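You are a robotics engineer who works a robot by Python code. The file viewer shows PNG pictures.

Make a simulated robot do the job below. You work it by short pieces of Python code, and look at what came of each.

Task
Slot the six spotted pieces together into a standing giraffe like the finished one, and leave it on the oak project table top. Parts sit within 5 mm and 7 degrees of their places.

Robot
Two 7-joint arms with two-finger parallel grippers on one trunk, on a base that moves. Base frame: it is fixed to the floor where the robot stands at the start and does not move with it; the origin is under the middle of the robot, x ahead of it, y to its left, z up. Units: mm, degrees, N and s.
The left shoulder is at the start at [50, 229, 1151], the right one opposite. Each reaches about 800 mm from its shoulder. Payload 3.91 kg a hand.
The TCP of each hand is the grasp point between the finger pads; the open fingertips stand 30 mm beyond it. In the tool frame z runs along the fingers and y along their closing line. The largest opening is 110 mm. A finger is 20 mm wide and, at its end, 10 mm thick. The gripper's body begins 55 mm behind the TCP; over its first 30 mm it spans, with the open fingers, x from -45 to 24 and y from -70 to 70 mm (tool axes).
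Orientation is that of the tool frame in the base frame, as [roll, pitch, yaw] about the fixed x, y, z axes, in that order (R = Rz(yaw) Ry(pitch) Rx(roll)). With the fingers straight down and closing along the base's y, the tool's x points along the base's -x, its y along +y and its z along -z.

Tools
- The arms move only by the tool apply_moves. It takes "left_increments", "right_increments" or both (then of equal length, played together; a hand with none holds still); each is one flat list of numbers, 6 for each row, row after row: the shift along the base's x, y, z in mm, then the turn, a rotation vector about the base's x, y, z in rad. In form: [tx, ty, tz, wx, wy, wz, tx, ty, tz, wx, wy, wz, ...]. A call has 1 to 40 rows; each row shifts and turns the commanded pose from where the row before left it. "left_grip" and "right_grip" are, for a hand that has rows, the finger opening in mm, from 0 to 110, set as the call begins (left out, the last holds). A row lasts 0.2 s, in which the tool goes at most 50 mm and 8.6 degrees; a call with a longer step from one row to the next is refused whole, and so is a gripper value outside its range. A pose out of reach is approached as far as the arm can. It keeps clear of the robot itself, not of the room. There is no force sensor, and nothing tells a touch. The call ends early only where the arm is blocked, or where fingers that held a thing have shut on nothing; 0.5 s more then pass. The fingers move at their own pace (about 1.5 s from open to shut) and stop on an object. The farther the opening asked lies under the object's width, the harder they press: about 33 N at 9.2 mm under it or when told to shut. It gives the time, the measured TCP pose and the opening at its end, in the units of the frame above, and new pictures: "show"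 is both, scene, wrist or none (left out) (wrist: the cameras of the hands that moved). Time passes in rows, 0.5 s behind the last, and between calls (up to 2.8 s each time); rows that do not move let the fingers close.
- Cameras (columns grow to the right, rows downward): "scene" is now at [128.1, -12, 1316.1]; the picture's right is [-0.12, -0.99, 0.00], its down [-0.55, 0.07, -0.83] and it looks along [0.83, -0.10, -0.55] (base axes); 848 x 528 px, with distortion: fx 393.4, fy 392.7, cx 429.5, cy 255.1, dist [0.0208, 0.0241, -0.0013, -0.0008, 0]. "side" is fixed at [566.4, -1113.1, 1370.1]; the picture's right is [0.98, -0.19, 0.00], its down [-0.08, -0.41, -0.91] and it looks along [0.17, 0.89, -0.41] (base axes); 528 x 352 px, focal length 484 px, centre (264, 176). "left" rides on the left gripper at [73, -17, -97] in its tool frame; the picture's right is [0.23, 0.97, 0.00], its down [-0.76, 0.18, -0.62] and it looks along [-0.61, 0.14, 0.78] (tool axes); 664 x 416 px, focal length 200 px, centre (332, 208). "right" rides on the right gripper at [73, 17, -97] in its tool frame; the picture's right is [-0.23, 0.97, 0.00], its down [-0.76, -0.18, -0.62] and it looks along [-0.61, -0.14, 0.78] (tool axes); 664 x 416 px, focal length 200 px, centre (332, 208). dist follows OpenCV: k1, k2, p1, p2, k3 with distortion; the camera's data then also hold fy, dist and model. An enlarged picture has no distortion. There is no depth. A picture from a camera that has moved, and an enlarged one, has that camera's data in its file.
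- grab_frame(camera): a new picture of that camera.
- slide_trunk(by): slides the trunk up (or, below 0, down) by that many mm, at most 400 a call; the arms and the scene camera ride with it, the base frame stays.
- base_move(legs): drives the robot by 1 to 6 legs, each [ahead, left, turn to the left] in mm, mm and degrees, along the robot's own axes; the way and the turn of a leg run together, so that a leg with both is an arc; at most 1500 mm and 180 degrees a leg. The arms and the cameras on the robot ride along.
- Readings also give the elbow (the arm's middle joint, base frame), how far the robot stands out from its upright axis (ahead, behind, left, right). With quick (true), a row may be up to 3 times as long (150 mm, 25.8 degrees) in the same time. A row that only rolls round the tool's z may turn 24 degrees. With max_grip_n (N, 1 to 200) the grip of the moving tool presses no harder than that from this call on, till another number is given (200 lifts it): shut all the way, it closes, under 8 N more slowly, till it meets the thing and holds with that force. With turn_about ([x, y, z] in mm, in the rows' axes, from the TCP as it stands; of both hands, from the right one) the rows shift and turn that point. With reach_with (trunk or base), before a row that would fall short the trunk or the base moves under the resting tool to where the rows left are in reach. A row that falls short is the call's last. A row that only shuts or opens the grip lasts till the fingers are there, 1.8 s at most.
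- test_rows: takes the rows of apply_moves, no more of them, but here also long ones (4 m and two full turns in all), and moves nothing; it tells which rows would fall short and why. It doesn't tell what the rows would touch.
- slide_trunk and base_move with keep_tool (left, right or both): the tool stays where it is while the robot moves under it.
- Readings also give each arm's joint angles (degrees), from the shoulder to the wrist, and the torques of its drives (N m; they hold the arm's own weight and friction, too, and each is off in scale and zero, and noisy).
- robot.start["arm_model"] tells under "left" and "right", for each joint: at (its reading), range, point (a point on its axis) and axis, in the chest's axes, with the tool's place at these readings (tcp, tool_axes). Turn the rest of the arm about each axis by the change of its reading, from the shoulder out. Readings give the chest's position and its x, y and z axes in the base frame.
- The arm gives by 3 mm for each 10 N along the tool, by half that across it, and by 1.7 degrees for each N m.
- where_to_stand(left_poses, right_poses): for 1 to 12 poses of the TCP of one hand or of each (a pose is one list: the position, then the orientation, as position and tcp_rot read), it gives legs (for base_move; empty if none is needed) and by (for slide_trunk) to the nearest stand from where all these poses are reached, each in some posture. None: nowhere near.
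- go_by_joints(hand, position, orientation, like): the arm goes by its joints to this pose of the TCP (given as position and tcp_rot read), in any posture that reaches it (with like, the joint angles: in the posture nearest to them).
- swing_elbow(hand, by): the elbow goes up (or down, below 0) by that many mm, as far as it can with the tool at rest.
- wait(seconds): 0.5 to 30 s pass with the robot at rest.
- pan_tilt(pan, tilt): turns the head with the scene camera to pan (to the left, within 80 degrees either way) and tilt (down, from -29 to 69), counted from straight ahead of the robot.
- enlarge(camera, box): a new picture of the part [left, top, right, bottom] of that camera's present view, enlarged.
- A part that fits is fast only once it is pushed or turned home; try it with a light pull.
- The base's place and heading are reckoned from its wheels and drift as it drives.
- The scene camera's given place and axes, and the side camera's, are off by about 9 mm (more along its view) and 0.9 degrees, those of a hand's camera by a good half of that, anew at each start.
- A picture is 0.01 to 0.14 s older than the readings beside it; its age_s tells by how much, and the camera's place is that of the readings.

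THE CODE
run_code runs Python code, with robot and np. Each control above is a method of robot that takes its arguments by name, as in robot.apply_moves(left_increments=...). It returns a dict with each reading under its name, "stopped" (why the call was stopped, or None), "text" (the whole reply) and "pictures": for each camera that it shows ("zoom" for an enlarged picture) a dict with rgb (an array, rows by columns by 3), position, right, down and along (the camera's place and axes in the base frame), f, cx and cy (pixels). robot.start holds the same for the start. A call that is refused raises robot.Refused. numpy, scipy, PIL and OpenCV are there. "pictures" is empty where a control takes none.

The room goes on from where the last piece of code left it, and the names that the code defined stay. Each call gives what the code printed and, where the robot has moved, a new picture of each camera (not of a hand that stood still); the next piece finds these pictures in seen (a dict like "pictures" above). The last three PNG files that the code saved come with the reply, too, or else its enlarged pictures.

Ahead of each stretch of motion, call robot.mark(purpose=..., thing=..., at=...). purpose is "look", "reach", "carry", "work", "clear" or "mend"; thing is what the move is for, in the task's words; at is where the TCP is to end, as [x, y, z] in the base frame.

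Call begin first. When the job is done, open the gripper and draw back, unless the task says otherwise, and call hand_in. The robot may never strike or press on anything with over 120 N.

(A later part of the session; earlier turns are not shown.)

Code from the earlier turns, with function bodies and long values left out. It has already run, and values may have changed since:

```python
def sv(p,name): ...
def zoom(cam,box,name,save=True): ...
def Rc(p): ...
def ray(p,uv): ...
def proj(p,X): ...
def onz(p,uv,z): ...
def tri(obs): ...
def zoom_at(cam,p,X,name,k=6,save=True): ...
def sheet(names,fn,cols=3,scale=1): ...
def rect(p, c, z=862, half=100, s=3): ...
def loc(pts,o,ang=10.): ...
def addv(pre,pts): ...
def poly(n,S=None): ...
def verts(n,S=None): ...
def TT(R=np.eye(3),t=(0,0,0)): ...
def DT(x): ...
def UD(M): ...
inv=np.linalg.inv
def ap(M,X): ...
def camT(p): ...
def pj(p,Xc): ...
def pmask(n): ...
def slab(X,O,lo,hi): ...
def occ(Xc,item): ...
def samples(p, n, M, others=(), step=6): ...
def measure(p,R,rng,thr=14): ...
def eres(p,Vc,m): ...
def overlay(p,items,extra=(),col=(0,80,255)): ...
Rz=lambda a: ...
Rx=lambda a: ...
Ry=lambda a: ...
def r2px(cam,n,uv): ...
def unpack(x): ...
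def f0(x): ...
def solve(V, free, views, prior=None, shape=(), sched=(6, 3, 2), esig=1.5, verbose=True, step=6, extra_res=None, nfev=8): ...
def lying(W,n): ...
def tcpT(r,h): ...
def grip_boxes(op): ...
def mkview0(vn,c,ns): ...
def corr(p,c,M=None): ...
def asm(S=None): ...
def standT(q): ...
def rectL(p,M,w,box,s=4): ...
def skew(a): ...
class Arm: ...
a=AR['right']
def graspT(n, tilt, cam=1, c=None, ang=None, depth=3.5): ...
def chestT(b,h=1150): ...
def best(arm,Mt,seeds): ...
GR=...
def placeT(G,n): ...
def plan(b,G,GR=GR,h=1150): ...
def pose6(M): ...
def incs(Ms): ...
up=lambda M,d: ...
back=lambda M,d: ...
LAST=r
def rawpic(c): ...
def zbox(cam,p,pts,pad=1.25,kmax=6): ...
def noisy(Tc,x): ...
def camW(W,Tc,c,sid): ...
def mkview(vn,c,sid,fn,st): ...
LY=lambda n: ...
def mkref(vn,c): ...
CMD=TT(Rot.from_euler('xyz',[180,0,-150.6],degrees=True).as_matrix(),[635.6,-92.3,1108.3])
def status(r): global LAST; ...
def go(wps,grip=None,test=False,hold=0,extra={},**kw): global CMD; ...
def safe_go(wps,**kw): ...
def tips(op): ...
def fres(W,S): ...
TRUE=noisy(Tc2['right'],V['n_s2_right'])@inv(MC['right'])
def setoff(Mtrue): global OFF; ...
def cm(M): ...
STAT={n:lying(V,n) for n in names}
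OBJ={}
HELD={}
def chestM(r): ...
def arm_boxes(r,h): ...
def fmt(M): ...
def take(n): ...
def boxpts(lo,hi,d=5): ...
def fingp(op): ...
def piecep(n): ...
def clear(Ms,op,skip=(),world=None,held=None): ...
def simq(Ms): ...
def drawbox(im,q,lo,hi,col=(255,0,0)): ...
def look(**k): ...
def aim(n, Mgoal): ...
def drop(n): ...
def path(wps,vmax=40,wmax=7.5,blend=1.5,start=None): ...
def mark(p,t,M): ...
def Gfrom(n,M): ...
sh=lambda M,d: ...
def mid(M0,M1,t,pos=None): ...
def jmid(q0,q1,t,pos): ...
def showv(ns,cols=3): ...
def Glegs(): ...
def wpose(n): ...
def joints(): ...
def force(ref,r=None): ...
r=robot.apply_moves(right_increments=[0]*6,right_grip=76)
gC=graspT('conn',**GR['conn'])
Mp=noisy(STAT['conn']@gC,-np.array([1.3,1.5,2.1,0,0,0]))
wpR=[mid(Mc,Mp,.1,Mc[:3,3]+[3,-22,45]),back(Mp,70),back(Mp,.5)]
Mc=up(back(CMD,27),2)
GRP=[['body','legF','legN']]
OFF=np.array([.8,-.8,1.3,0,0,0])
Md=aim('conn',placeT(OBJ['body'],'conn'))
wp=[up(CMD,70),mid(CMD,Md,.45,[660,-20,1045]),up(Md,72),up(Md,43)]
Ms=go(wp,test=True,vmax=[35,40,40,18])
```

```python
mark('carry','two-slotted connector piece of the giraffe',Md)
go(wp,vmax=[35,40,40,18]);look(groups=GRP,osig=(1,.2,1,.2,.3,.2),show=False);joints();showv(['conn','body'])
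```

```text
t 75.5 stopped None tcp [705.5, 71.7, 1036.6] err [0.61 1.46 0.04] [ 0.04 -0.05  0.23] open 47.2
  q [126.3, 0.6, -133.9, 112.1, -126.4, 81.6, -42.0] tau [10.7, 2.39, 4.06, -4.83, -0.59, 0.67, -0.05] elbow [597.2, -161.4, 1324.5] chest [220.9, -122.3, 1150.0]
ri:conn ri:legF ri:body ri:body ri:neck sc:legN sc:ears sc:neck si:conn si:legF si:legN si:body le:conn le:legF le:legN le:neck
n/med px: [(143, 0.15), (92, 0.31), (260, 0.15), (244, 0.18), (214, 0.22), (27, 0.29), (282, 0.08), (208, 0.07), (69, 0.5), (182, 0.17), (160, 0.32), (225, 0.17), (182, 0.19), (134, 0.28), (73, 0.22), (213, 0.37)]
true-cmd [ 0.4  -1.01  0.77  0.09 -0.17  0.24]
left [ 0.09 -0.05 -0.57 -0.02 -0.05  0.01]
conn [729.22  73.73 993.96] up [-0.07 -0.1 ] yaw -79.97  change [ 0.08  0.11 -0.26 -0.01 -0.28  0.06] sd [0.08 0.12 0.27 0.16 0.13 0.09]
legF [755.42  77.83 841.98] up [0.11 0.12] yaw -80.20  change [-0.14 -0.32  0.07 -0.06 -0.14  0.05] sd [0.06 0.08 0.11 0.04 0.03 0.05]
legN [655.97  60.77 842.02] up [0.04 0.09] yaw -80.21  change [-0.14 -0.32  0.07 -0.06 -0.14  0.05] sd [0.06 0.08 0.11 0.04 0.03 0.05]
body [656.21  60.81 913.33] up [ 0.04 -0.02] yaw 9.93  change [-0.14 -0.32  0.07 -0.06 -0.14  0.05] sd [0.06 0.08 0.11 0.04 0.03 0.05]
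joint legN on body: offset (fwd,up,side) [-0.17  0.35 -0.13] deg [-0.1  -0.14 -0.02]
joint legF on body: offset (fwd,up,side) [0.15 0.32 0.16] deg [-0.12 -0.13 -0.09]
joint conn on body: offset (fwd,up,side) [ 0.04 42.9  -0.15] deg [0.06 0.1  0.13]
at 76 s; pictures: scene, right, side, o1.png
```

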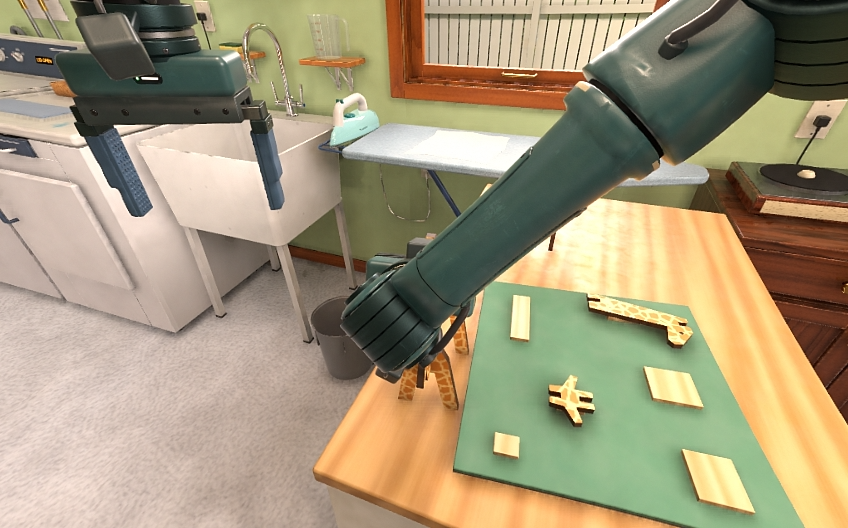

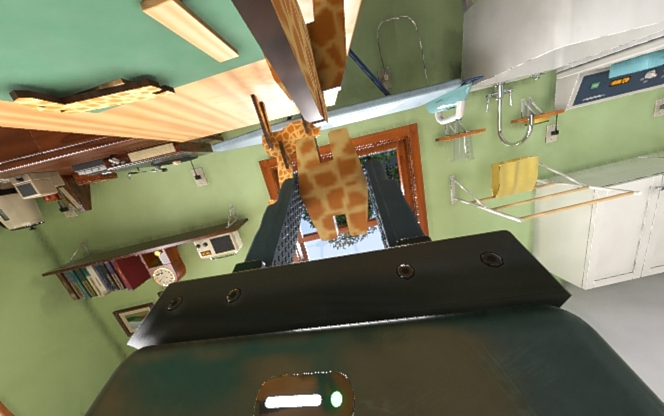

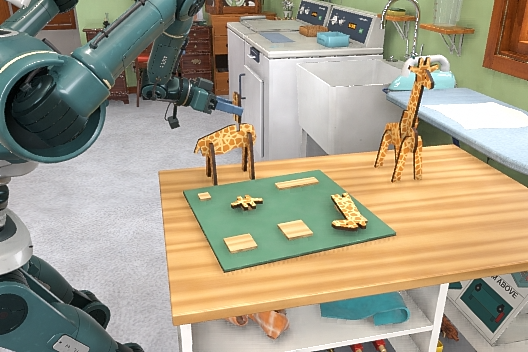

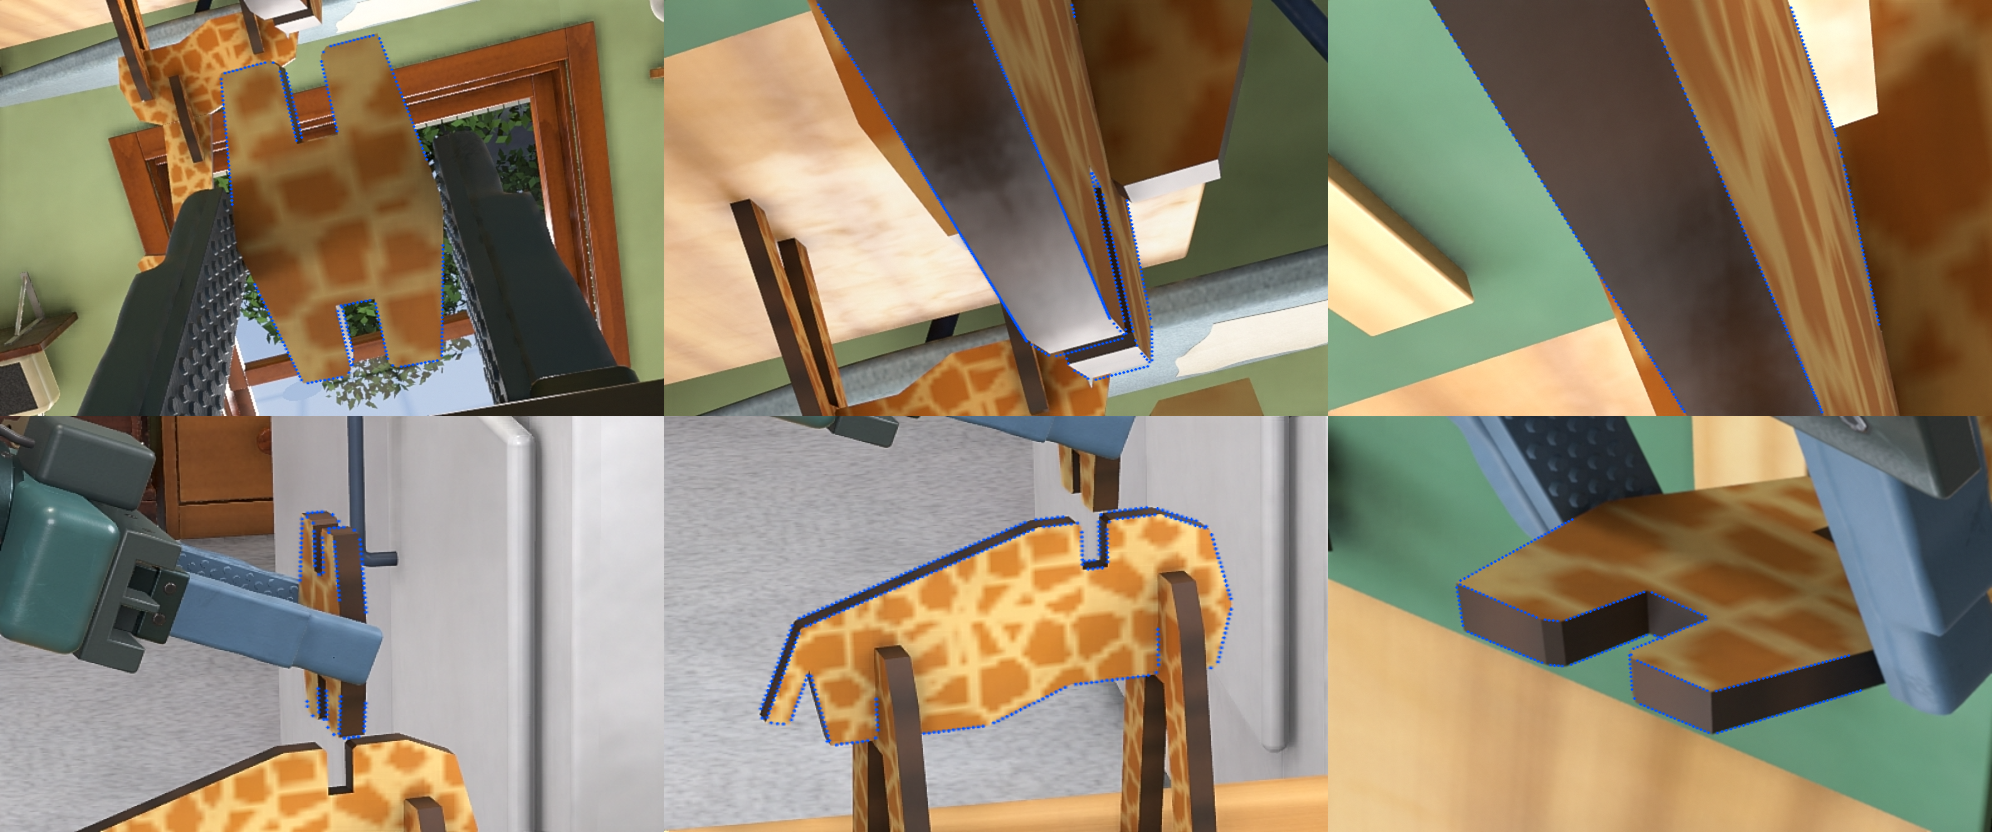

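```python
REF=LAST;Md=aim('conn',placeT(OBJ['body'],'conn'));mark('work','two-slotted connector piece of the giraffe',Md)
go([up(Md,-5)],vmax=4.5,blend=.8);force(REF);OFF0=OFF.copy();OFF[2]+=LAST['right_position'][2]-CMD[2,3]
look(groups=GRP,osig=(1,.2,1,.3,.5,.3),show=False);joints();showv(['conn'])
```

```text
t 78.2 stopped None tcp [705.9, 72.1, 994.3] err [1.04 1.93 5.6 ] [ 0.21 -0.25  0.31] open 47.2
  q [118.1, 0.1, -134.9, 110.2, -132.2, 85.1, -39.3] tau [8.44, 2.4, 3.41, -2.63, 0.22, -0.38, -0.1] elbow [617.6, -147.9, 1284.2] chest [221.8, -123.1, 1150.6]
force on hand [2.28 1.38 5.06]
ri:conn ri:legF ri:legN ri:legN ri:body ri:body ri:neck ri:ears sc:ears sc:neck si:conn si:legF si:legN si:body le:conn le:legF le:legN le:body le:neck
n/med px: [(63, 0.16), (36, 0.16), (57, 1.68), (73, 0.17), (26, 0.31), (114, 0.08), (218, 0.19), (30, 0.24), (280, 0.08), (122, 0.08), (64, 0.23), (183, 0.13), (164, 0.14), (149, 0.15), (130, 0.1), (113, 0.27), (37, 0.13), (18, 0.35), (210, 0.38)]
true-cmd [ 0.41 -0.83  5.6   0.3  -0.4   0.27]
scene [-0.41 -0.24 -0.58 -0.01  0.05  0.03]
conn [729.55  73.95 950.89] up [-0.49 -0.26] yaw -80.08  change [ 0.01 -0.1  -0.26  0.3  -0.04  0.01] sd [0.22 0.1  0.21 0.19 0.16 0.22]
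legF [755.53  77.91 841.83] up [0.14 0.26] yaw -80.07  change [ 0.19 -0.05 -0.   -0.13  0.13 -0.06] sd [0.06 0.07 0.14 0.05 0.04 0.05]
legN [656.12  60.63 841.97] up [0.07 0.23] yaw -80.08  change [ 0.19 -0.05 -0.   -0.13  0.13 -0.06] sd [0.06 0.07 0.14 0.05 0.04 0.05]
body [656.4   60.85 913.27] up [0.07 0.13] yaw 10.06  change [ 0.19 -0.05 -0.   -0.13  0.13 -0.06] sd [0.06 0.07 0.14 0.05 0.04 0.05]
joint legN on body: offset (fwd,up,side) [-0.17  0.35 -0.13] deg [-0.1  -0.14 -0.02]
joint legF on body: offset (fwd,up,side) [0.15 0.32 0.16] deg [-0.12 -0.13 -0.09]
joint conn on body: offset (fwd,up,side) [ 0.05 -0.05  0.04] deg [ 0.29 -0.14  0.62]
at 78 s; pictures: scene, right, side, o1.png
```

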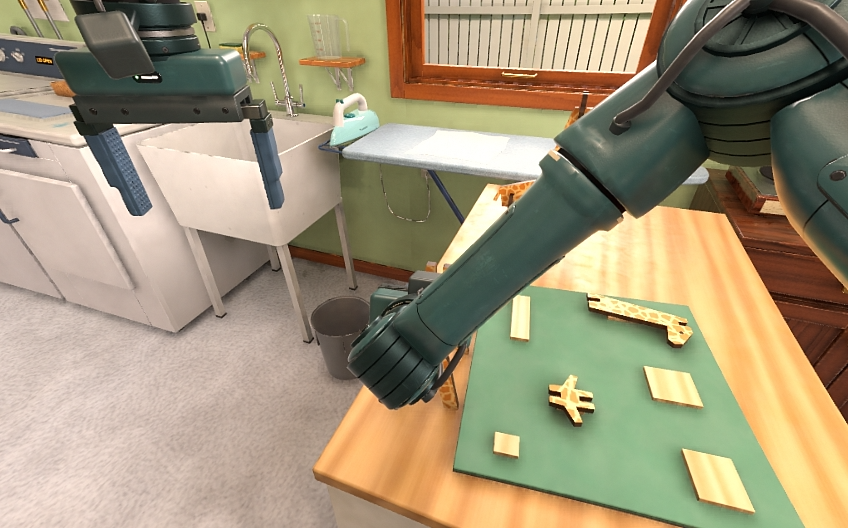

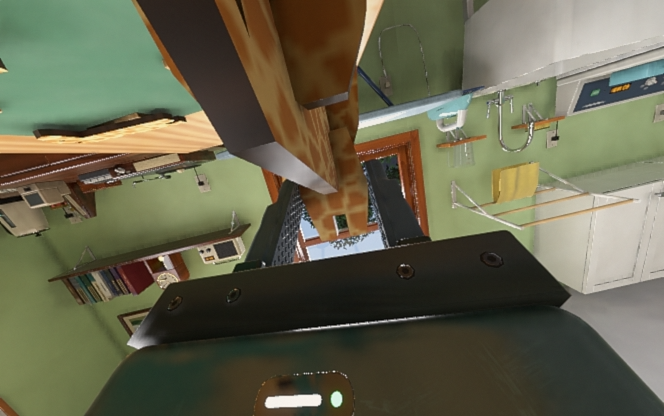

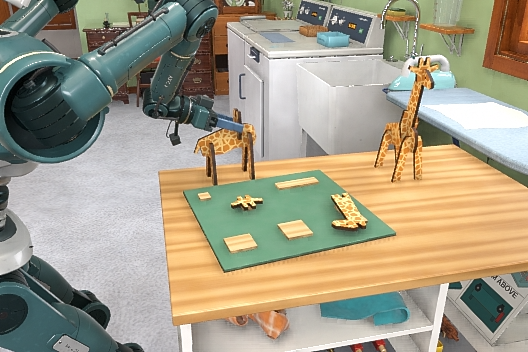

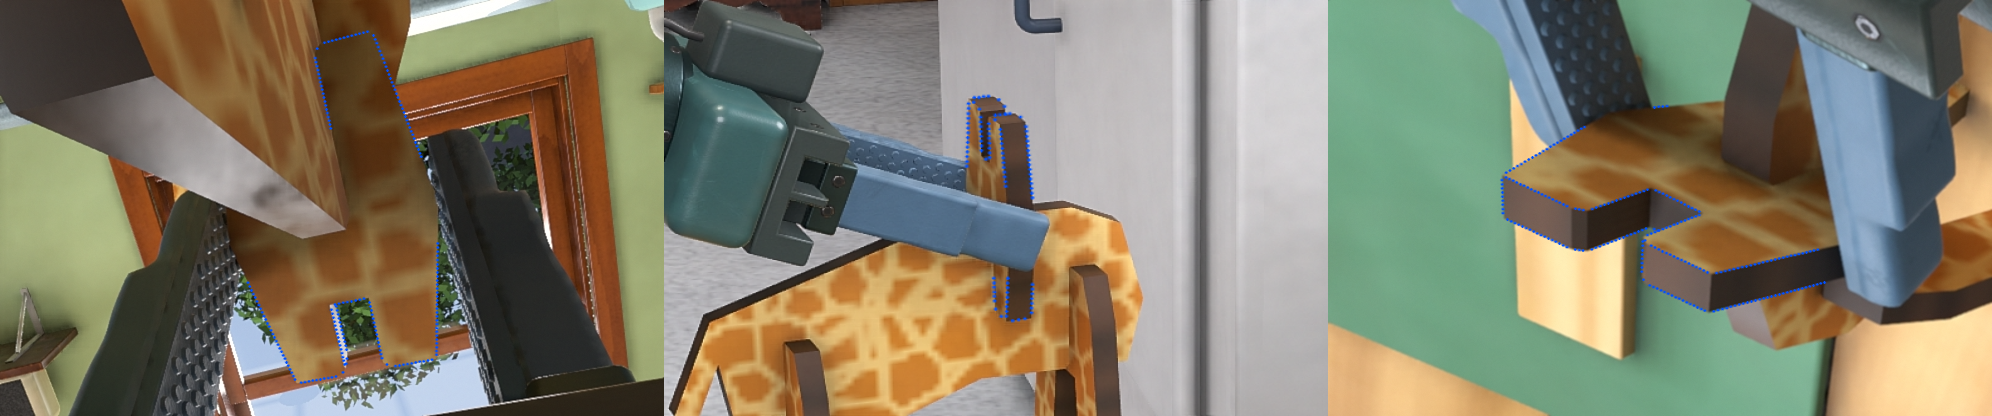

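```python
go([up(Md,3)],vmax=4,blend=.5);OFF=OFF0.copy()
look(osig=(1,2,1,1,1,1),show=False);joints();showv(['conn'])
```

```text
t 79.1 stopped None tcp [706.2, 72.3, 999.4] err [1.34 2.13 2.7 ] [-0.01  0.32  0.23] open 47.2
  q [119.0, 0.7, -134.3, 110.6, -131.3, 84.6, -40.3] tau [11.73, 2.88, 4.74, -3.59, -0.45, 0.75, -0.07] elbow [613.6, -152.5, 1287.0] chest [222.2, -122.9, 1150.4]
ri:conn ri:legF ri:legN ri:legN ri:body ri:body ri:neck sc:ears sc:neck si:conn si:legF si:legN si:body le:conn le:legF le:legN le:body le:neck
n/med px: [(62, 0.1), (33, 0.1), (59, 0.11), (69, 0.12), (39, 0.09), (12, 0.08), (212, 0.13), (282, 0.09), (140, 0.09), (67, 0.18), (183, 0.11), (164, 0.09), (162, 0.1), (133, 0.12), (111, 0.2), (42, 0.11), (13, 0.38), (205, 0.38)]
true-cmd [ 0.37 -0.71  2.58  0.    0.3   0.34]
scene [-0.05 -0.26 -0.69  0.    0.07  0.04]
conn [729.05  73.9  955.59] up [0.19 0.  ] yaw -80.00  change [-0.02  0.03 -0.08  0.04  0.02 -0.03] sd [0.19 0.14 0.22 0.2  0.16 0.2 ]
legF [755.48  78.14 842.05] up [0.06 0.04] yaw -80.01  change [-0.23  0.23  0.01  0.12  0.06 -0.2 ] sd [0.2  0.3  0.12 0.09 0.12 0.1 ]
legN [656.1   60.61 841.9 ] up [-0.01  0.11] yaw -80.05  change [ 0.01 -0.07  0.02  0.11  0.03 -0.1 ] sd [0.23 0.21 0.11 0.1  0.11 0.1 ]
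body [656.28  60.8  913.22] up [-0.02 -0.05] yaw 10.14  change [-0.12 -0.05  0.02  0.16  0.08  0.12] sd [0.11 0.12 0.26 0.18 0.1  0.11]
joint legN on body: offset (fwd,up,side) [-0.2   0.33 -0.03] deg [-0.15 -0.18 -0.04]
joint legF on body: offset (fwd,up,side) [0.12 0.38 0.32] deg [-0.07 -0.15 -0.1 ]
joint conn on body: offset (fwd,up,side) [ 0.01  4.54 -0.12] deg [-0.02 -0.13 -0.21]
at 79 s; pictures: scene, right, side, o1.png
```

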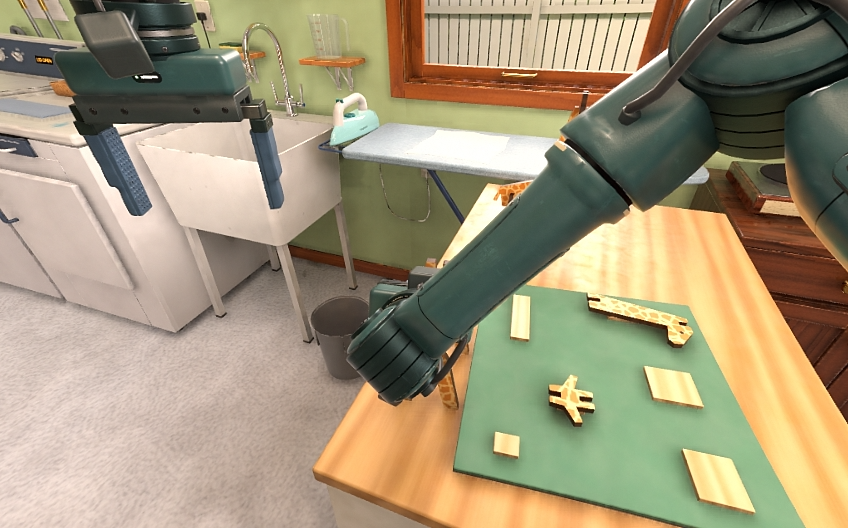

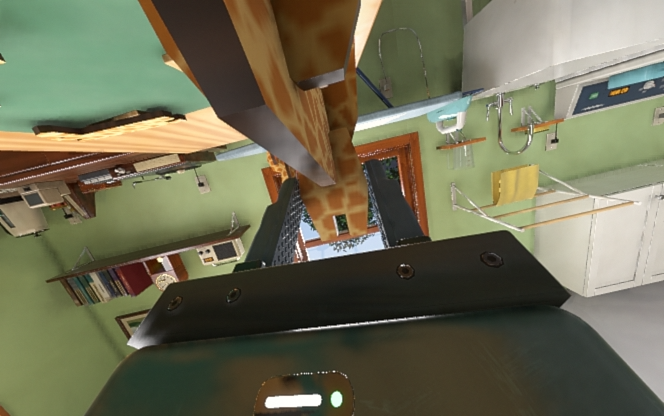

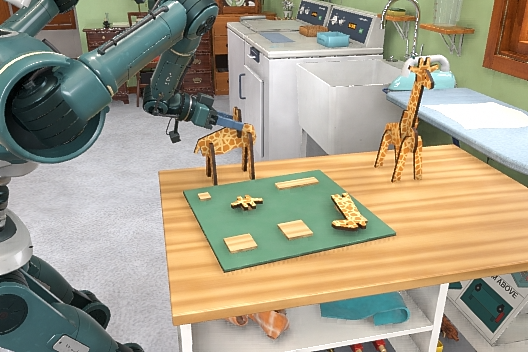

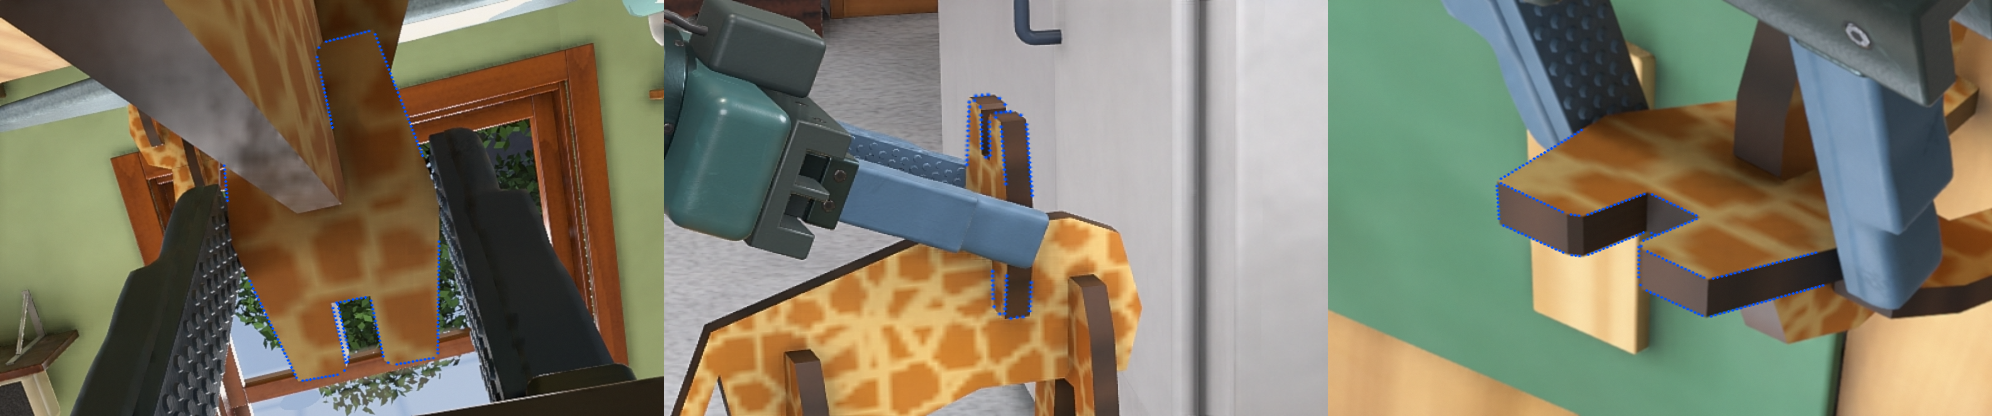

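```python
go([up(CMD,-5.2)],vmax=3,blend=.5)
Mc=up(back(CMD,35),30);mark('clear','two-slotted connector piece of the giraffe',Mc)
r=robot.apply_moves(right_increments=[0]*6,right_grip=66);status(r);drop('conn')
look(groups=GRP,osig=(1,1,1,.5,.5,.5),show=False);joints();showv(['conn'])
GR['neck']=dict(tilt=15,cam=-1,c=(13.2,54));gK=graspT('neck',**GR['neck']);Mp=noisy(STAT['neck']@gK,-np.array([0,1.5,2.3,0,0,0]))
Md=placeT(OBJ['body'],'neck')@gK;Ci=inv(chestM(LAST))
qa=LAST['right_joint angles'];qb,e=a.ik(Ci@back(Mp,70),[85,47,-95,54,-74,69,123]);qc,e2=a.ik(Ci@up(Md,60),[85,45,-90,86,-30,44,-50]);print(qb,e,qc,e2)
wpR=[jmid(qa,qb,.06,Mc[:3,3]+[0,-30,45]),jmid(qa,qb,.35,[745,-90,1050]),jmid(qa,qb,.7,[865,-160,1000]),back(Mp,65),back(Mp,.5)]
Ms=path([Mc]+wpR,vmax=[22,35,40,40,40,22]);print(len(Ms));clear(Ms,62)
wpC=[up(Mp,85),jmid(qb,qc,.33,[890,-120,1040]),jmid(qb,qc,.66,[820,-30,1100]),up(Md,78),up(Md,45)]
Ms2=path(wpC,start=Mp,vmax=[35,40,40,40,18]);print(len(Ms2));clear(Ms2+[Md],39,skip=['neck'],held={'neck':inv(gK)});print(simq(Ms+Ms2)[::5])
print(robot.test_rows(right_increments=incs([CMD,Mc]+wpR+wpC+[up(Md,-8)]))['text'])
```

```text
t 79.9 stopped None tcp [706.4, 71.0, 994.4] err [1.54 0.83 2.9 ] [0.04 0.23 0.13] open 47.2
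  q [118.3, 0.3, -134.7, 110.3, -131.8, 84.8, -39.7] tau [10.1, 1.69, 4.13, -3.87, -0.37, 0.53, -0.07] elbow [613.9, -147.8, 1282.6] chest [222.2, -122.9, 1150.5]
t 80.7 stopped None tcp [705.6, 72.4, 992.8] err [0.74 2.23 1.3 ] [0.06 0.13 0.33] open 66.1
  q [118.2, 0.2, -134.8, 110.3, -131.9, 84.9, -39.5] tau [11.74, 2.91, 4.64, -3.88, -0.46, 0.7, -0.13] elbow [613.9, -147.8, 1282.6] chest [222.3, -122.8, 1150.4]
ri:legF ri:legN ri:legN ri:body ri:body ri:conn ri:neck ri:ears sc:ears sc:neck si:legF si:legN si:body si:conn le:legF le:legN le:body le:conn le:neck
n/med px: [(5, 1.25), (39, 0.35), (76, 0.16), (31, 0.47), (130, 0.06), (84, 0.12), (213, 0.21), (45, 0.37), (281, 0.09), (126, 0.1), (182, 0.11), (164, 0.12), (147, 0.12), (65, 0.13), (83, 0.19), (36, 0.12), (20, 0.21), (143, 0.08), (214, 0.38)]
true-cmd [ 0.24 -0.81  1.9   0.1   0.16  0.31]
scene [-0.02 -0.21 -0.68  0.    0.07  0.03]
legF [755.46  78.03 842.03] up [0.1  0.12] yaw -80.03  change [ 0.03  0.07 -0.02 -0.07 -0.02 -0.06] sd [0.06 0.07 0.13 0.05 0.04 0.05]
legN [656.07  60.54 841.97] up [0.03 0.19] yaw -80.07  change [ 0.03  0.07 -0.02 -0.07 -0.02 -0.06] sd [0.06 0.07 0.13 0.05 0.04 0.05]
body [656.3   60.83 913.29] up [0.02 0.03] yaw 10.11  change [ 0.03  0.07 -0.02 -0.07 -0.02 -0.06] sd [0.06 0.07 0.13 0.05 0.04 0.05]
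conn [729.19  73.89 951.04] up [ 0.05 -0.05] yaw -80.06  change [ 0.03  0.66 -0.13  0.14 -0.07 -0.03] sd [0.19 0.12 0.19 0.17 0.15 0.16]
joint legN on body: offset (fwd,up,side) [-0.2   0.33 -0.03] deg [-0.15 -0.18 -0.04]
joint legF on body: offset (fwd,up,side) [0.12 0.38 0.32] deg [-0.07 -0.15 -0.1 ]
joint conn on body: offset (fwd,up,side) [ 0.02 -0.   -0.01] deg [ 0.09 -0.18 -0.02]
[ 90.27  52.49 -94.22  55.85 -75.17  78.23 123.74] 0.017325691878989937 [ 83.    52.25 -79.44  93.71 -35.7   38.38 -48.24] 0.006102698776471306
48
hand obj [23, 27, 37, 54, 71, 84, 93, 100, 107, 106, 106, 103, 102, 104, 102, 98, 97, 98, 101, 107, 110, 104, 102, 103, 108, 116, 127, 135, 139, 144, 153, 164, 176, 180, 174, 167, 161, 155, 149, 144, 139, 133, 126, 113, 95, 78, 68, 64]
hand tab [96, 99, 108, 122, 142, 164, 184, 198, 205, 208, 204, 200, 198, 196, 195, 196, 197, 198, 198, 199, 197, 195, 193, 192, 192, 192, 192, 193, 195, 196, 198, 198, 198, 194, 190, 186, 183, 177, 172, 166, 161, 156, 149, 136, 118, 102, 91, 87]
fing obj [6, 6, 7, 14, 20, 30, 39, 44, 43, 45, 51, 60, 73, 85, 98, 111, 123, 127, 128, 127, 125, 121, 119, 117, 117, 118, 121, 124, 129, 121, 114, 108, 102, 96, 91, 86, 82, 77, 72, 66, 61, 56, 48, 36, 21, 12, 11, 11]
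fing tab [128, 131, 140, 154, 171, 186, 196, 199, 195, 190, 184, 179, 174, 170, 166, 163, 160, 157, 154, 152, 148, 145, 142, 139, 136, 134, 132, 130, 128, 127, 125, 123, 120, 115, 110, 105, 100, 95, 90, 86, 81, 77, 70, 58, 40, 23, 13, 9]
34
hand obj [142, 145, 156, 174, 175, 175, 176, 178, 183, 188, 186, 183, 183, 186, 194, 205, 203, 196, 191, 190, 188, 183, 176, 167, 157, 147, 136, 126, 116, 105, 95, 87, 82, 81, 67]
hand tab [87, 93, 110, 136, 159, 173, 178, 180, 183, 186, 188, 191, 195, 198, 201, 203, 207, 211, 215, 215, 216, 217, 217, 217, 217, 218, 220, 224, 229, 231, 226, 217, 209, 206, 161]
fing obj [154, 155, 158, 162, 168, 171, 170, 168, 168, 168, 169, 170, 172, 174, 176, 178, 166, 153, 141, 130, 121, 113, 106, 99, 92, 86, 80, 78, 78, 78, 72, 63, 55, 53, 11]
fing tab [9, 15, 31, 57, 82, 98, 106, 113, 119, 126, 133, 140, 147, 154, 161, 167, 175, 182, 190, 196, 203, 210, 216, 221, 225, 230, 236, 242, 248, 251, 246, 238, 229, 226, 181]
neck obj [162, 162, 162, 166, 170, 171, 168, 165, 162, 161, 161, 162, 163, 160, 149, 137, 125, 114, 105, 97, 90, 83, 76, 68, 59, 50, 42, 37, 36, 35, 28, 19, 10, 7, 0]
neck tab [12, 18, 35, 61, 84, 98, 103, 106, 110, 114, 120, 125, 131, 138, 146, 155, 164, 175, 186, 191, 195, 199, 201, 203, 204, 206, 208, 211, 215, 216, 210, 201, 192, 189, 144]
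[[ 113    5 -130  111 -136   91  -44    0]
 [ 121    8 -121  118 -127   96  -41    0]
 [ 126   17 -122  121 -115   95  -13    0]
 [ 124   31 -120  120 -111   93   11    0]
 [ 118   42 -117  113 -107   93   31    0]
 [ 113   46 -113  100 -100   91   51    0]
 [ 106   51 -107   87  -93   86   69    0]
 [ 100   52 -103   74  -86   84   90    0]
 [  94   52  -98   61  -78   80  112    0]
 [  85   49  -95   53  -74   72  123    0]
 [  85   49  -93   53  -76   74  123    0]
 [  92   54  -90   64  -74   76  110    0]
 [  90   57  -83   70  -67   74   77    0]
 [  87   58  -77   80  -62   66   48    0]
 [  82   56  -69   85  -56   60   17    0]
 [  74   53  -62   93  -55   49  -16    0]
 [  66   48  -58   94  -54   45  -39    0]]
every row is in reach
at 81 s; pictures: scene, right, side, o1.png
```

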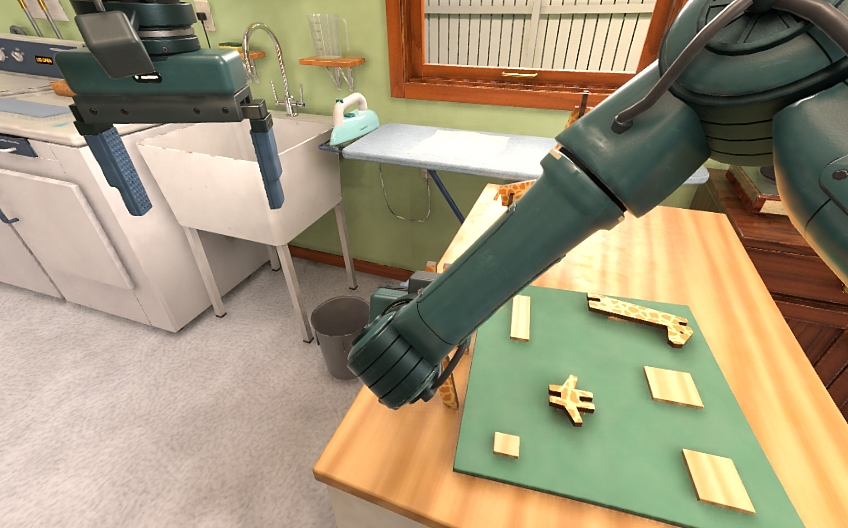

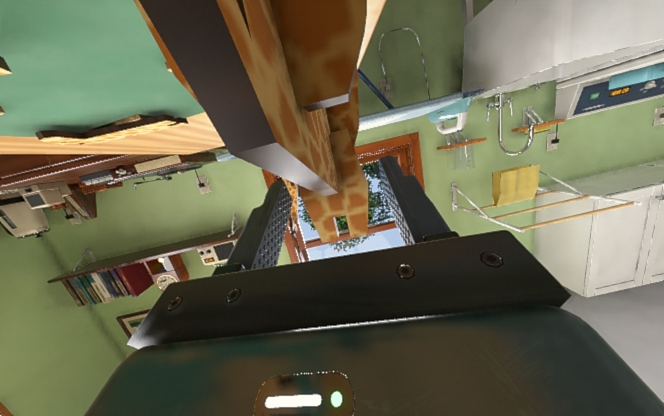

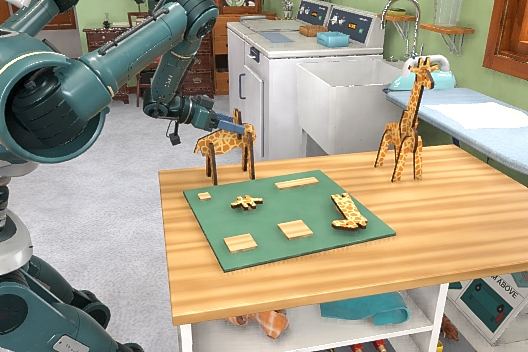

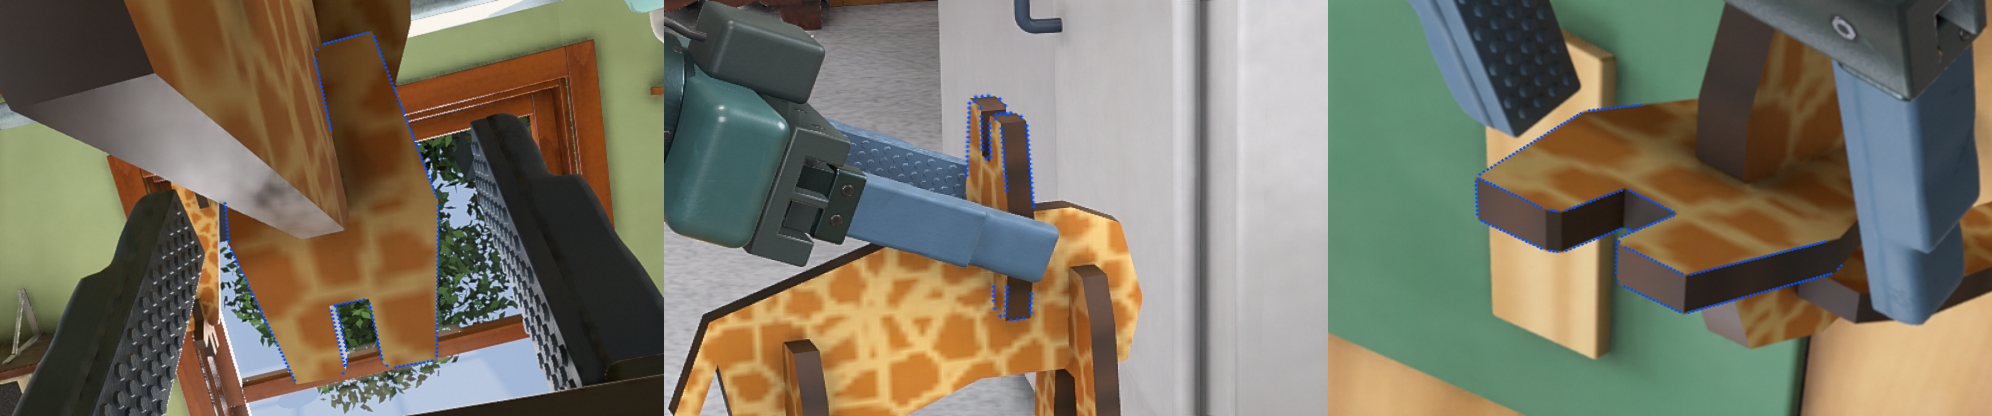

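```python
mark('clear','two-slotted connector piece of the giraffe',wpR[0])
safe_go([Mc,wpR[0]],vmax=[22,35],blend=1)
mark('reach','neck piece of the giraffe',Mp)
safe_go(wpR[1:],vmax=[40,40,40,22],wmax=8.4,blend=1.2,grip=58);OFF=np.array([0,1.5,2.3,0,0,0])
GRP=[['body','legF','legN','conn']]
look(cams=('right','scene'),groups=GRP,osig=(1,.2,1,.2,.3,.2),show=False);print(UD(inv(STAT['neck']@gK)@TRUE));showv(['neck'])
```

```text
t 82.4 stopped None tcp [673.3, 36.2, 1080.3] err [0.35 1.73 0.58] [-0.16 -0.16  0.4 ] open 66.1
  q [128.7, 9.4, -122.3, 120.2, -118.6, 91.6, -33.7] tau [10.12, 1.97, 4.75, -4.54, -0.51, 0.65, -0.15] elbow [608.7, -209.8, 1334.5] chest [222.3, -123.0, 1150.4]
t 90.4 stopped None tcp [938.4, -186.7, 884.5] err [1.11 1.69 1.29] [-0.   -0.1   0.02] open 57.9
  q [87.8, 47.4, -105.0, 51.3, -67.4, 68.0, 120.9] tau [13.5, 1.48, 5.27, -2.38, 0.15, -0.2, -0.05] elbow [677.1, -372.2, 1137.4] chest [222.3, -122.9, 1150.9]
ri:neck ri:ears sc:legF sc:legN sc:body sc:conn sc:ears sc:neck
n/med px: [(147, 0.15), (345, 0.23), (220, 0.07), (267, 0.1), (198, 0.2), (160, 0.12), (282, 0.09), (239, 0.12)]
true-cmd [-2.03  1.82  3.4  -0.07  0.   -0.  ]
scene [-0.15 -0.25 -0.71  0.01  0.06  0.02]
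legF [755.48  78.64 841.94] up [0.15 0.01] yaw -80.03  change [ 0.16 -0.04 -0.45  0.11  0.   -0.03] sd [0.19 0.18 0.09 0.04 0.03 0.08]
legN [656.09  61.14 841.93] up [0.07 0.09] yaw -80.07  change [ 0.16 -0.04 -0.45  0.11  0.   -0.03] sd [0.19 0.18 0.09 0.04 0.03 0.08]
body [656.38  61.31 913.26] up [ 0.07 -0.07] yaw 10.12  change [ 0.16 -0.04 -0.45  0.11  0.   -0.03] sd [0.19 0.18 0.09 0.04 0.03 0.08]
conn [729.3   74.3  950.97] up [ 0.1  -0.16] yaw -80.06  change [ 0.16 -0.04 -0.45  0.11  0.   -0.03] sd [0.19 0.18 0.09 0.04 0.03 0.08]
[-0.51  2.05 -1.5   0.    0.07  0.  ]
at 90 s; pictures: scene, right, side, o1.png
```

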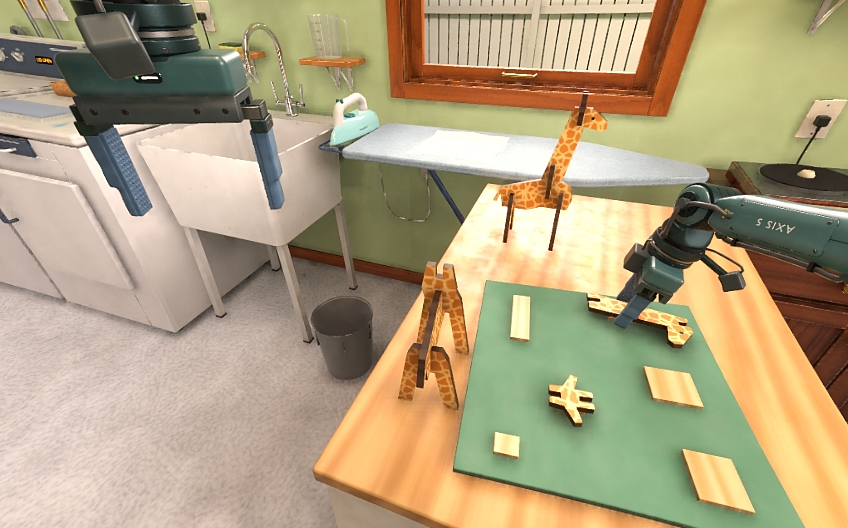

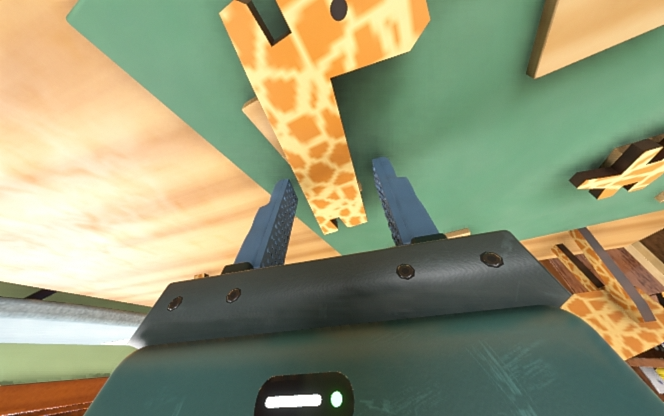

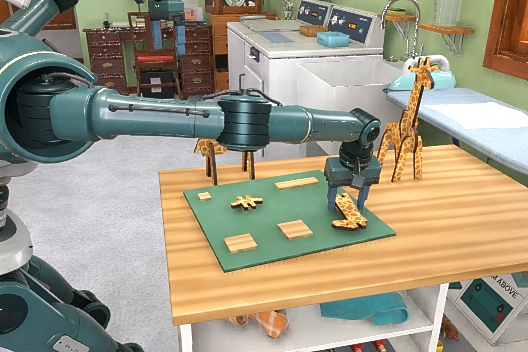

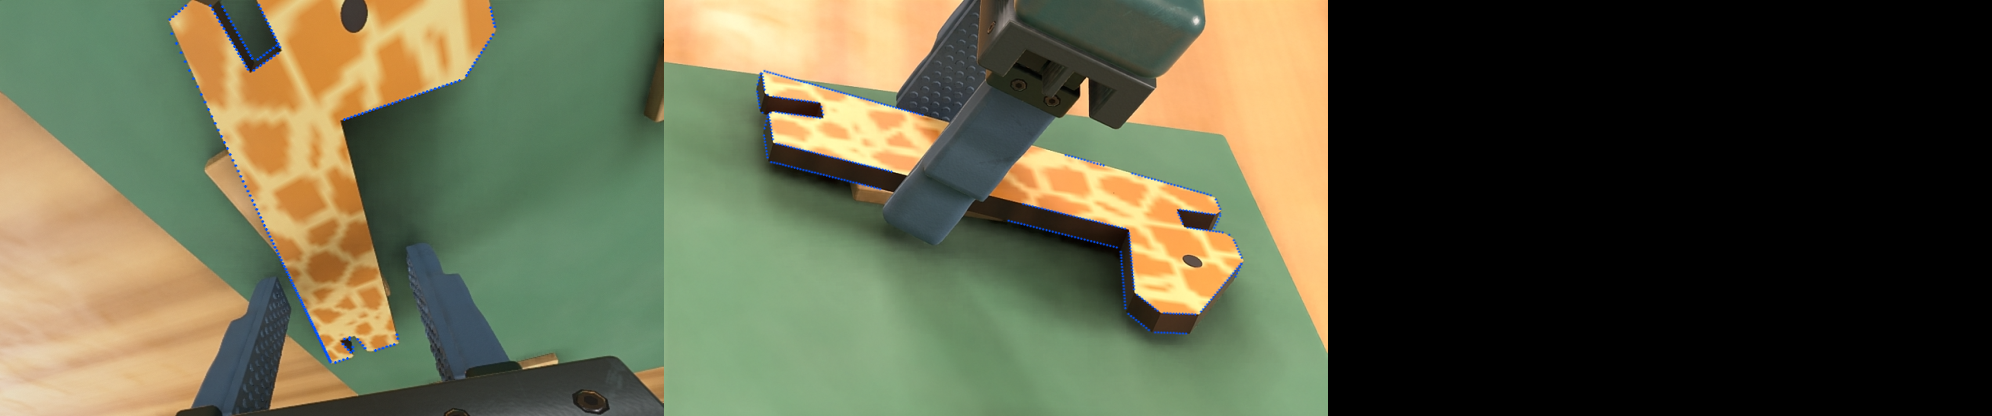

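```python
GR['neck']['c']=(12.7,51.8);gK=graspT('neck',**GR['neck'])
go([cm(STAT['neck']@gK)],grip=0,hold=4,extra=dict(max_grip_n=30))
take('neck');look(cams=('right','scene','side'),groups=GRP,osig=(.3,.1,.3,.1,.1,.1),show=False);print(UD(gK@HELD['neck']));showv(['neck'])
```

```text
t 91.5 stopped None tcp [940.0, -184.9, 883.9] err [0.55 1.43 2.27] [-0.07  0.    0.14] open 37.2
  q [87.5, 46.5, -104.8, 49.7, -67.1, 68.3, 120.0] tau [13.27, 1.41, 5.32, -1.96, 0.29, -0.2, -0.07] elbow [680.8, -371.3, 1135.5] chest [222.2, -122.9, 1150.9]
ri:neck ri:neck ri:ears sc:neck sc:legF sc:legN sc:body sc:conn sc:ears si:neck si:legN
n/med px: [(101, 0.07), (151, 0.1), (318, 0.24), (240, 0.13), (221, 0.07), (266, 0.1), (199, 0.17), (159, 0.11), (280, 0.09), (102, 0.12), (58, 0.14)]
true-cmd [-1.95  1.41  4.15 -0.16  0.08  0.11]
scene [-0.28 -0.13 -0.68  0.01  0.05  0.01]
neck [ 941.87 -125.24  861.97] up [  9.44 -56.51] yaw -170.51  change [-0.52 -0.11 -0.14 -0.13  0.1  -0.38] sd [0.07 0.05 0.11 0.06 0.09 0.03]
legF [755.54  78.64 841.96] up [0.14 0.02] yaw -80.05  change [ 0.06 -0.   -0.03 -0.01 -0.02  0.01] sd [0.1  0.09 0.09 0.03 0.03 0.06]
legN [656.15  61.18 841.93] up [0.06 0.09] yaw -80.09  change [ 0.06 -0.   -0.03 -0.01 -0.02  0.01] sd [0.1  0.09 0.09 0.03 0.03 0.06]
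body [656.43  61.35 913.25] up [ 0.06 -0.07] yaw 10.10  change [ 0.06 -0.   -0.03 -0.01 -0.02  0.01] sd [0.1  0.09 0.09 0.03 0.03 0.06]
conn [729.35  74.32 950.98] up [ 0.09 -0.15] yaw -80.08  change [ 0.06 -0.   -0.03 -0.01 -0.02  0.01] sd [0.1  0.09 0.09 0.03 0.03 0.06]
[-0.52 -0.11 -0.14 -0.13  0.1  -0.38]
at 92 s; pictures: scene, right, side, o1.png
```

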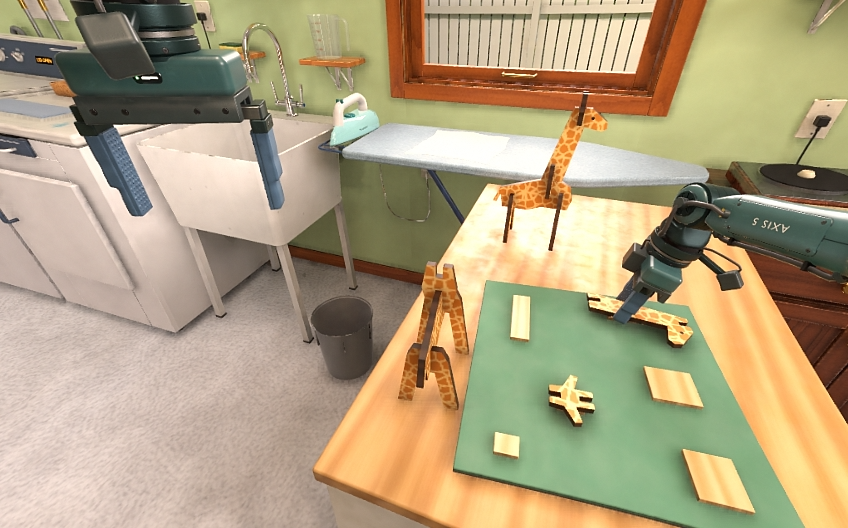

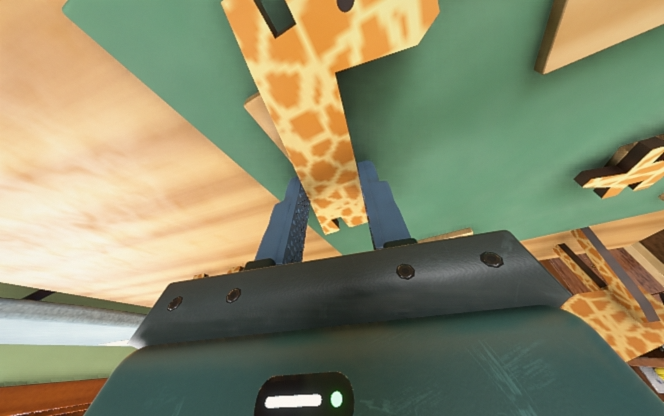

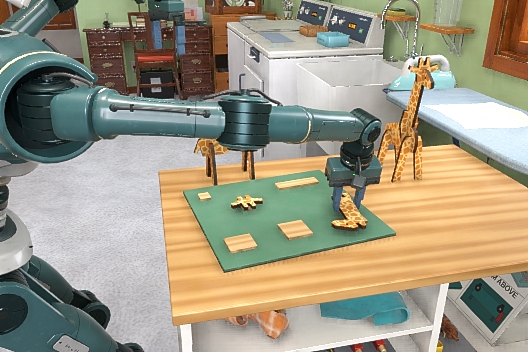

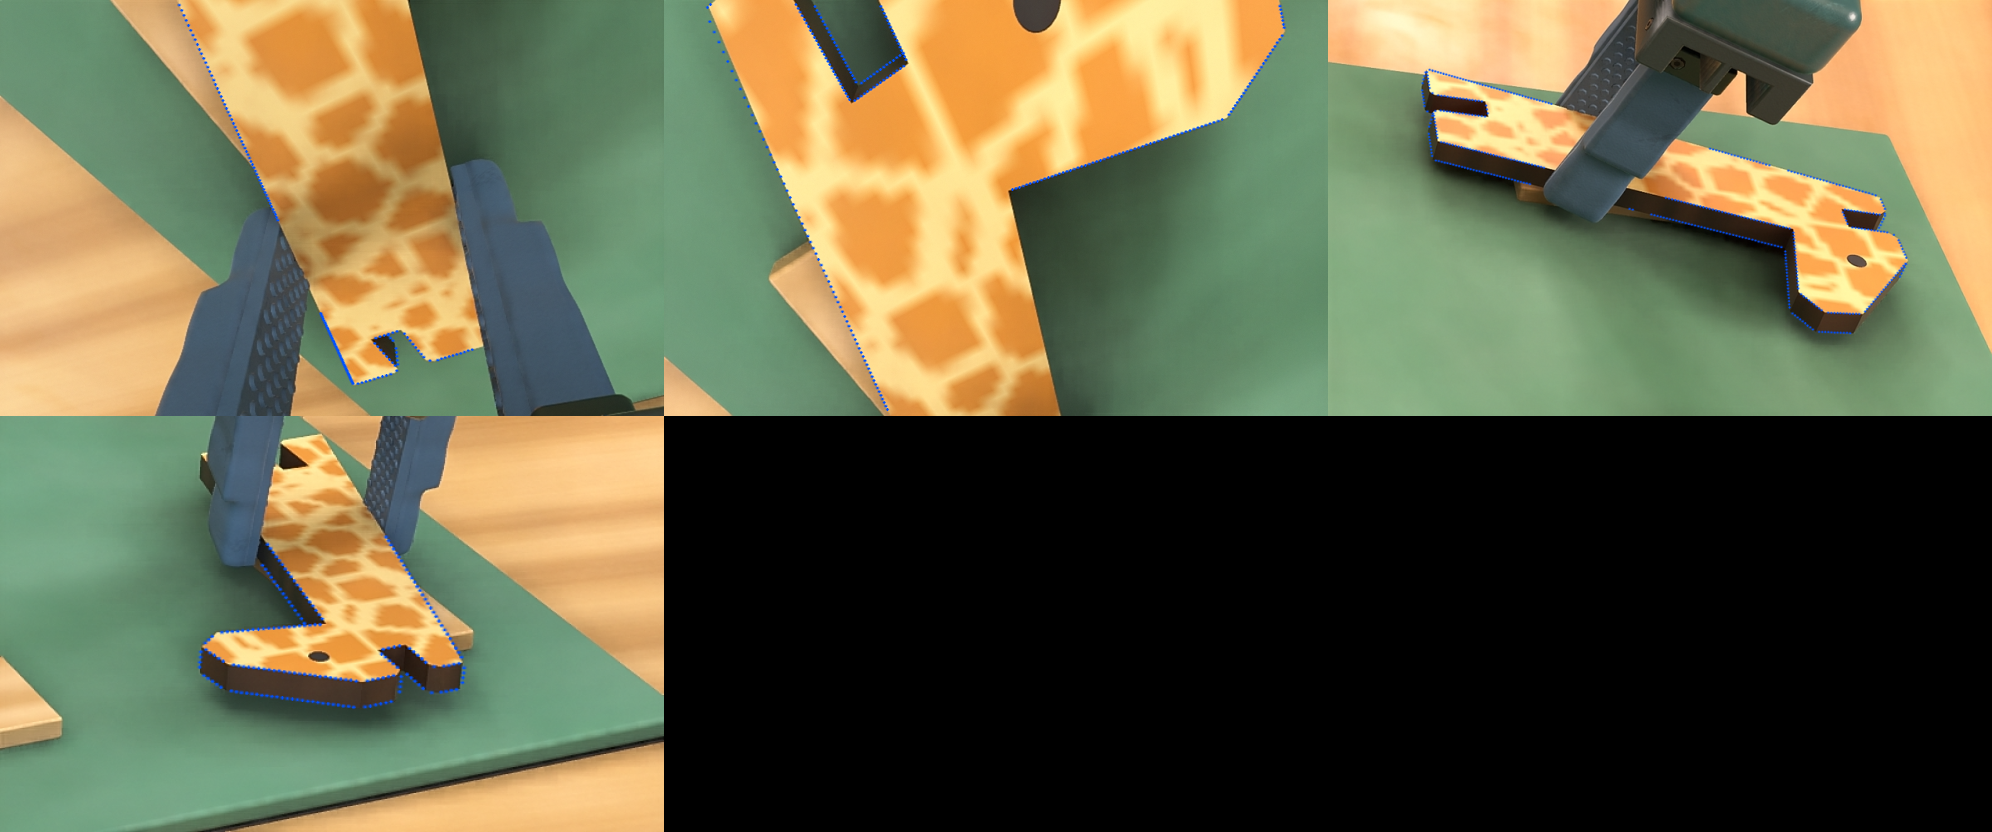

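```python
OFF=np.array([.3,-.5,1.2,0.2,0,0]);Md=aim('neck',placeT(OBJ['body'],'neck'))
wpC=[up(CMD,85),jmid(qb,qc,.33,[890,-120,1040]),jmid(qb,qc,.66,[820,-30,1100]),up(Md,78),up(Md,45)]
mark('carry','neck piece of the giraffe',Md)
safe_go(wpC,vmax=[30,40,40,40,18]);look(groups=GRP,osig=(1,.2,1,.2,.3,.2),show=False);joints();showv(['conn','neck'])
```

```text
t 98.4 stopped None tcp [747.4, 55.2, 1091.7] err [0.19 1.56 3.  ] [ 0.06 -0.05 -0.39] open 37.1
  q [69.3, 49.4, -62.9, 93.6, -50.0, 42.6, -41.2] tau [12.2, 2.63, 7.77, 0.17, 0.5, -0.71, -0.1] elbow [668.3, -391.8, 1082.4] chest [222.3, -122.9, 1150.3]
ri:neck ri:neck ri:conn sc:neck sc:legF sc:legN sc:body sc:conn sc:ears si:neck le:neck le:neck le:legF le:legN le:body le:body le:conn le:ears
n/med px: [(104, 0.14), (140, 0.21), (55, 0.21), (185, 0.13), (219, 0.09), (268, 0.1), (197, 0.18), (152, 0.14), (281, 0.09), (67, 0.38), (125, 0.08), (269, 0.09), (159, 0.18), (146, 0.19), (100, 0.14), (126, 0.19), (151, 0.16), (84, 0.09)]
true-cmd [-0.03 -0.74  1.46  0.07  0.07 -0.31]
scene [-0.22 -0.03 -0.71 -0.01  0.05  0.01]
neck [ 729.14   74.13 1031.94] up [0.07 0.04] yaw 9.79  change [ 0.12 -0.13 -0.15  0.    0.01  0.06] sd [0.07 0.05 0.1  0.11 0.18 0.03]
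legF [755.34  78.53 842.08] up [0.15 0.03] yaw -80.04  change [-0.21  0.14  0.07 -0.01  0.01 -0.01] sd [0.1  0.12 0.09 0.03 0.03 0.04]
legN [655.95  61.05 842.07] up [0.07 0.1 ] yaw -80.08  change [-0.21  0.14  0.07 -0.01  0.01 -0.01] sd [0.1  0.12 0.09 0.03 0.03 0.04]
body [656.24  61.24 913.39] up [ 0.06 -0.05] yaw 10.11  change [-0.21  0.14  0.07 -0.01  0.01 -0.01] sd [0.1  0.12 0.09 0.03 0.03 0.04]
conn [729.16  74.23 951.1 ] up [ 0.1  -0.14] yaw -80.07  change [-0.21  0.14  0.07 -0.01  0.01 -0.01] sd [0.1  0.12 0.09 0.03 0.03 0.04]
joint legN on body: offset (fwd,up,side) [-0.2   0.33 -0.03] deg [-0.15 -0.18 -0.04]
joint legF on body: offset (fwd,up,side) [0.12 0.38 0.32] deg [-0.07 -0.15 -0.1 ]
joint conn on body: offset (fwd,up,side) [ 0.02 -0.   -0.01] deg [ 0.09 -0.18 -0.02]
joint neck on conn: offset (fwd,up,side) [-0.12 44.97 -0.12] deg [-0.18 -0.14 -0.01]
at 98 s; pictures: scene, right, side, o1.png
```

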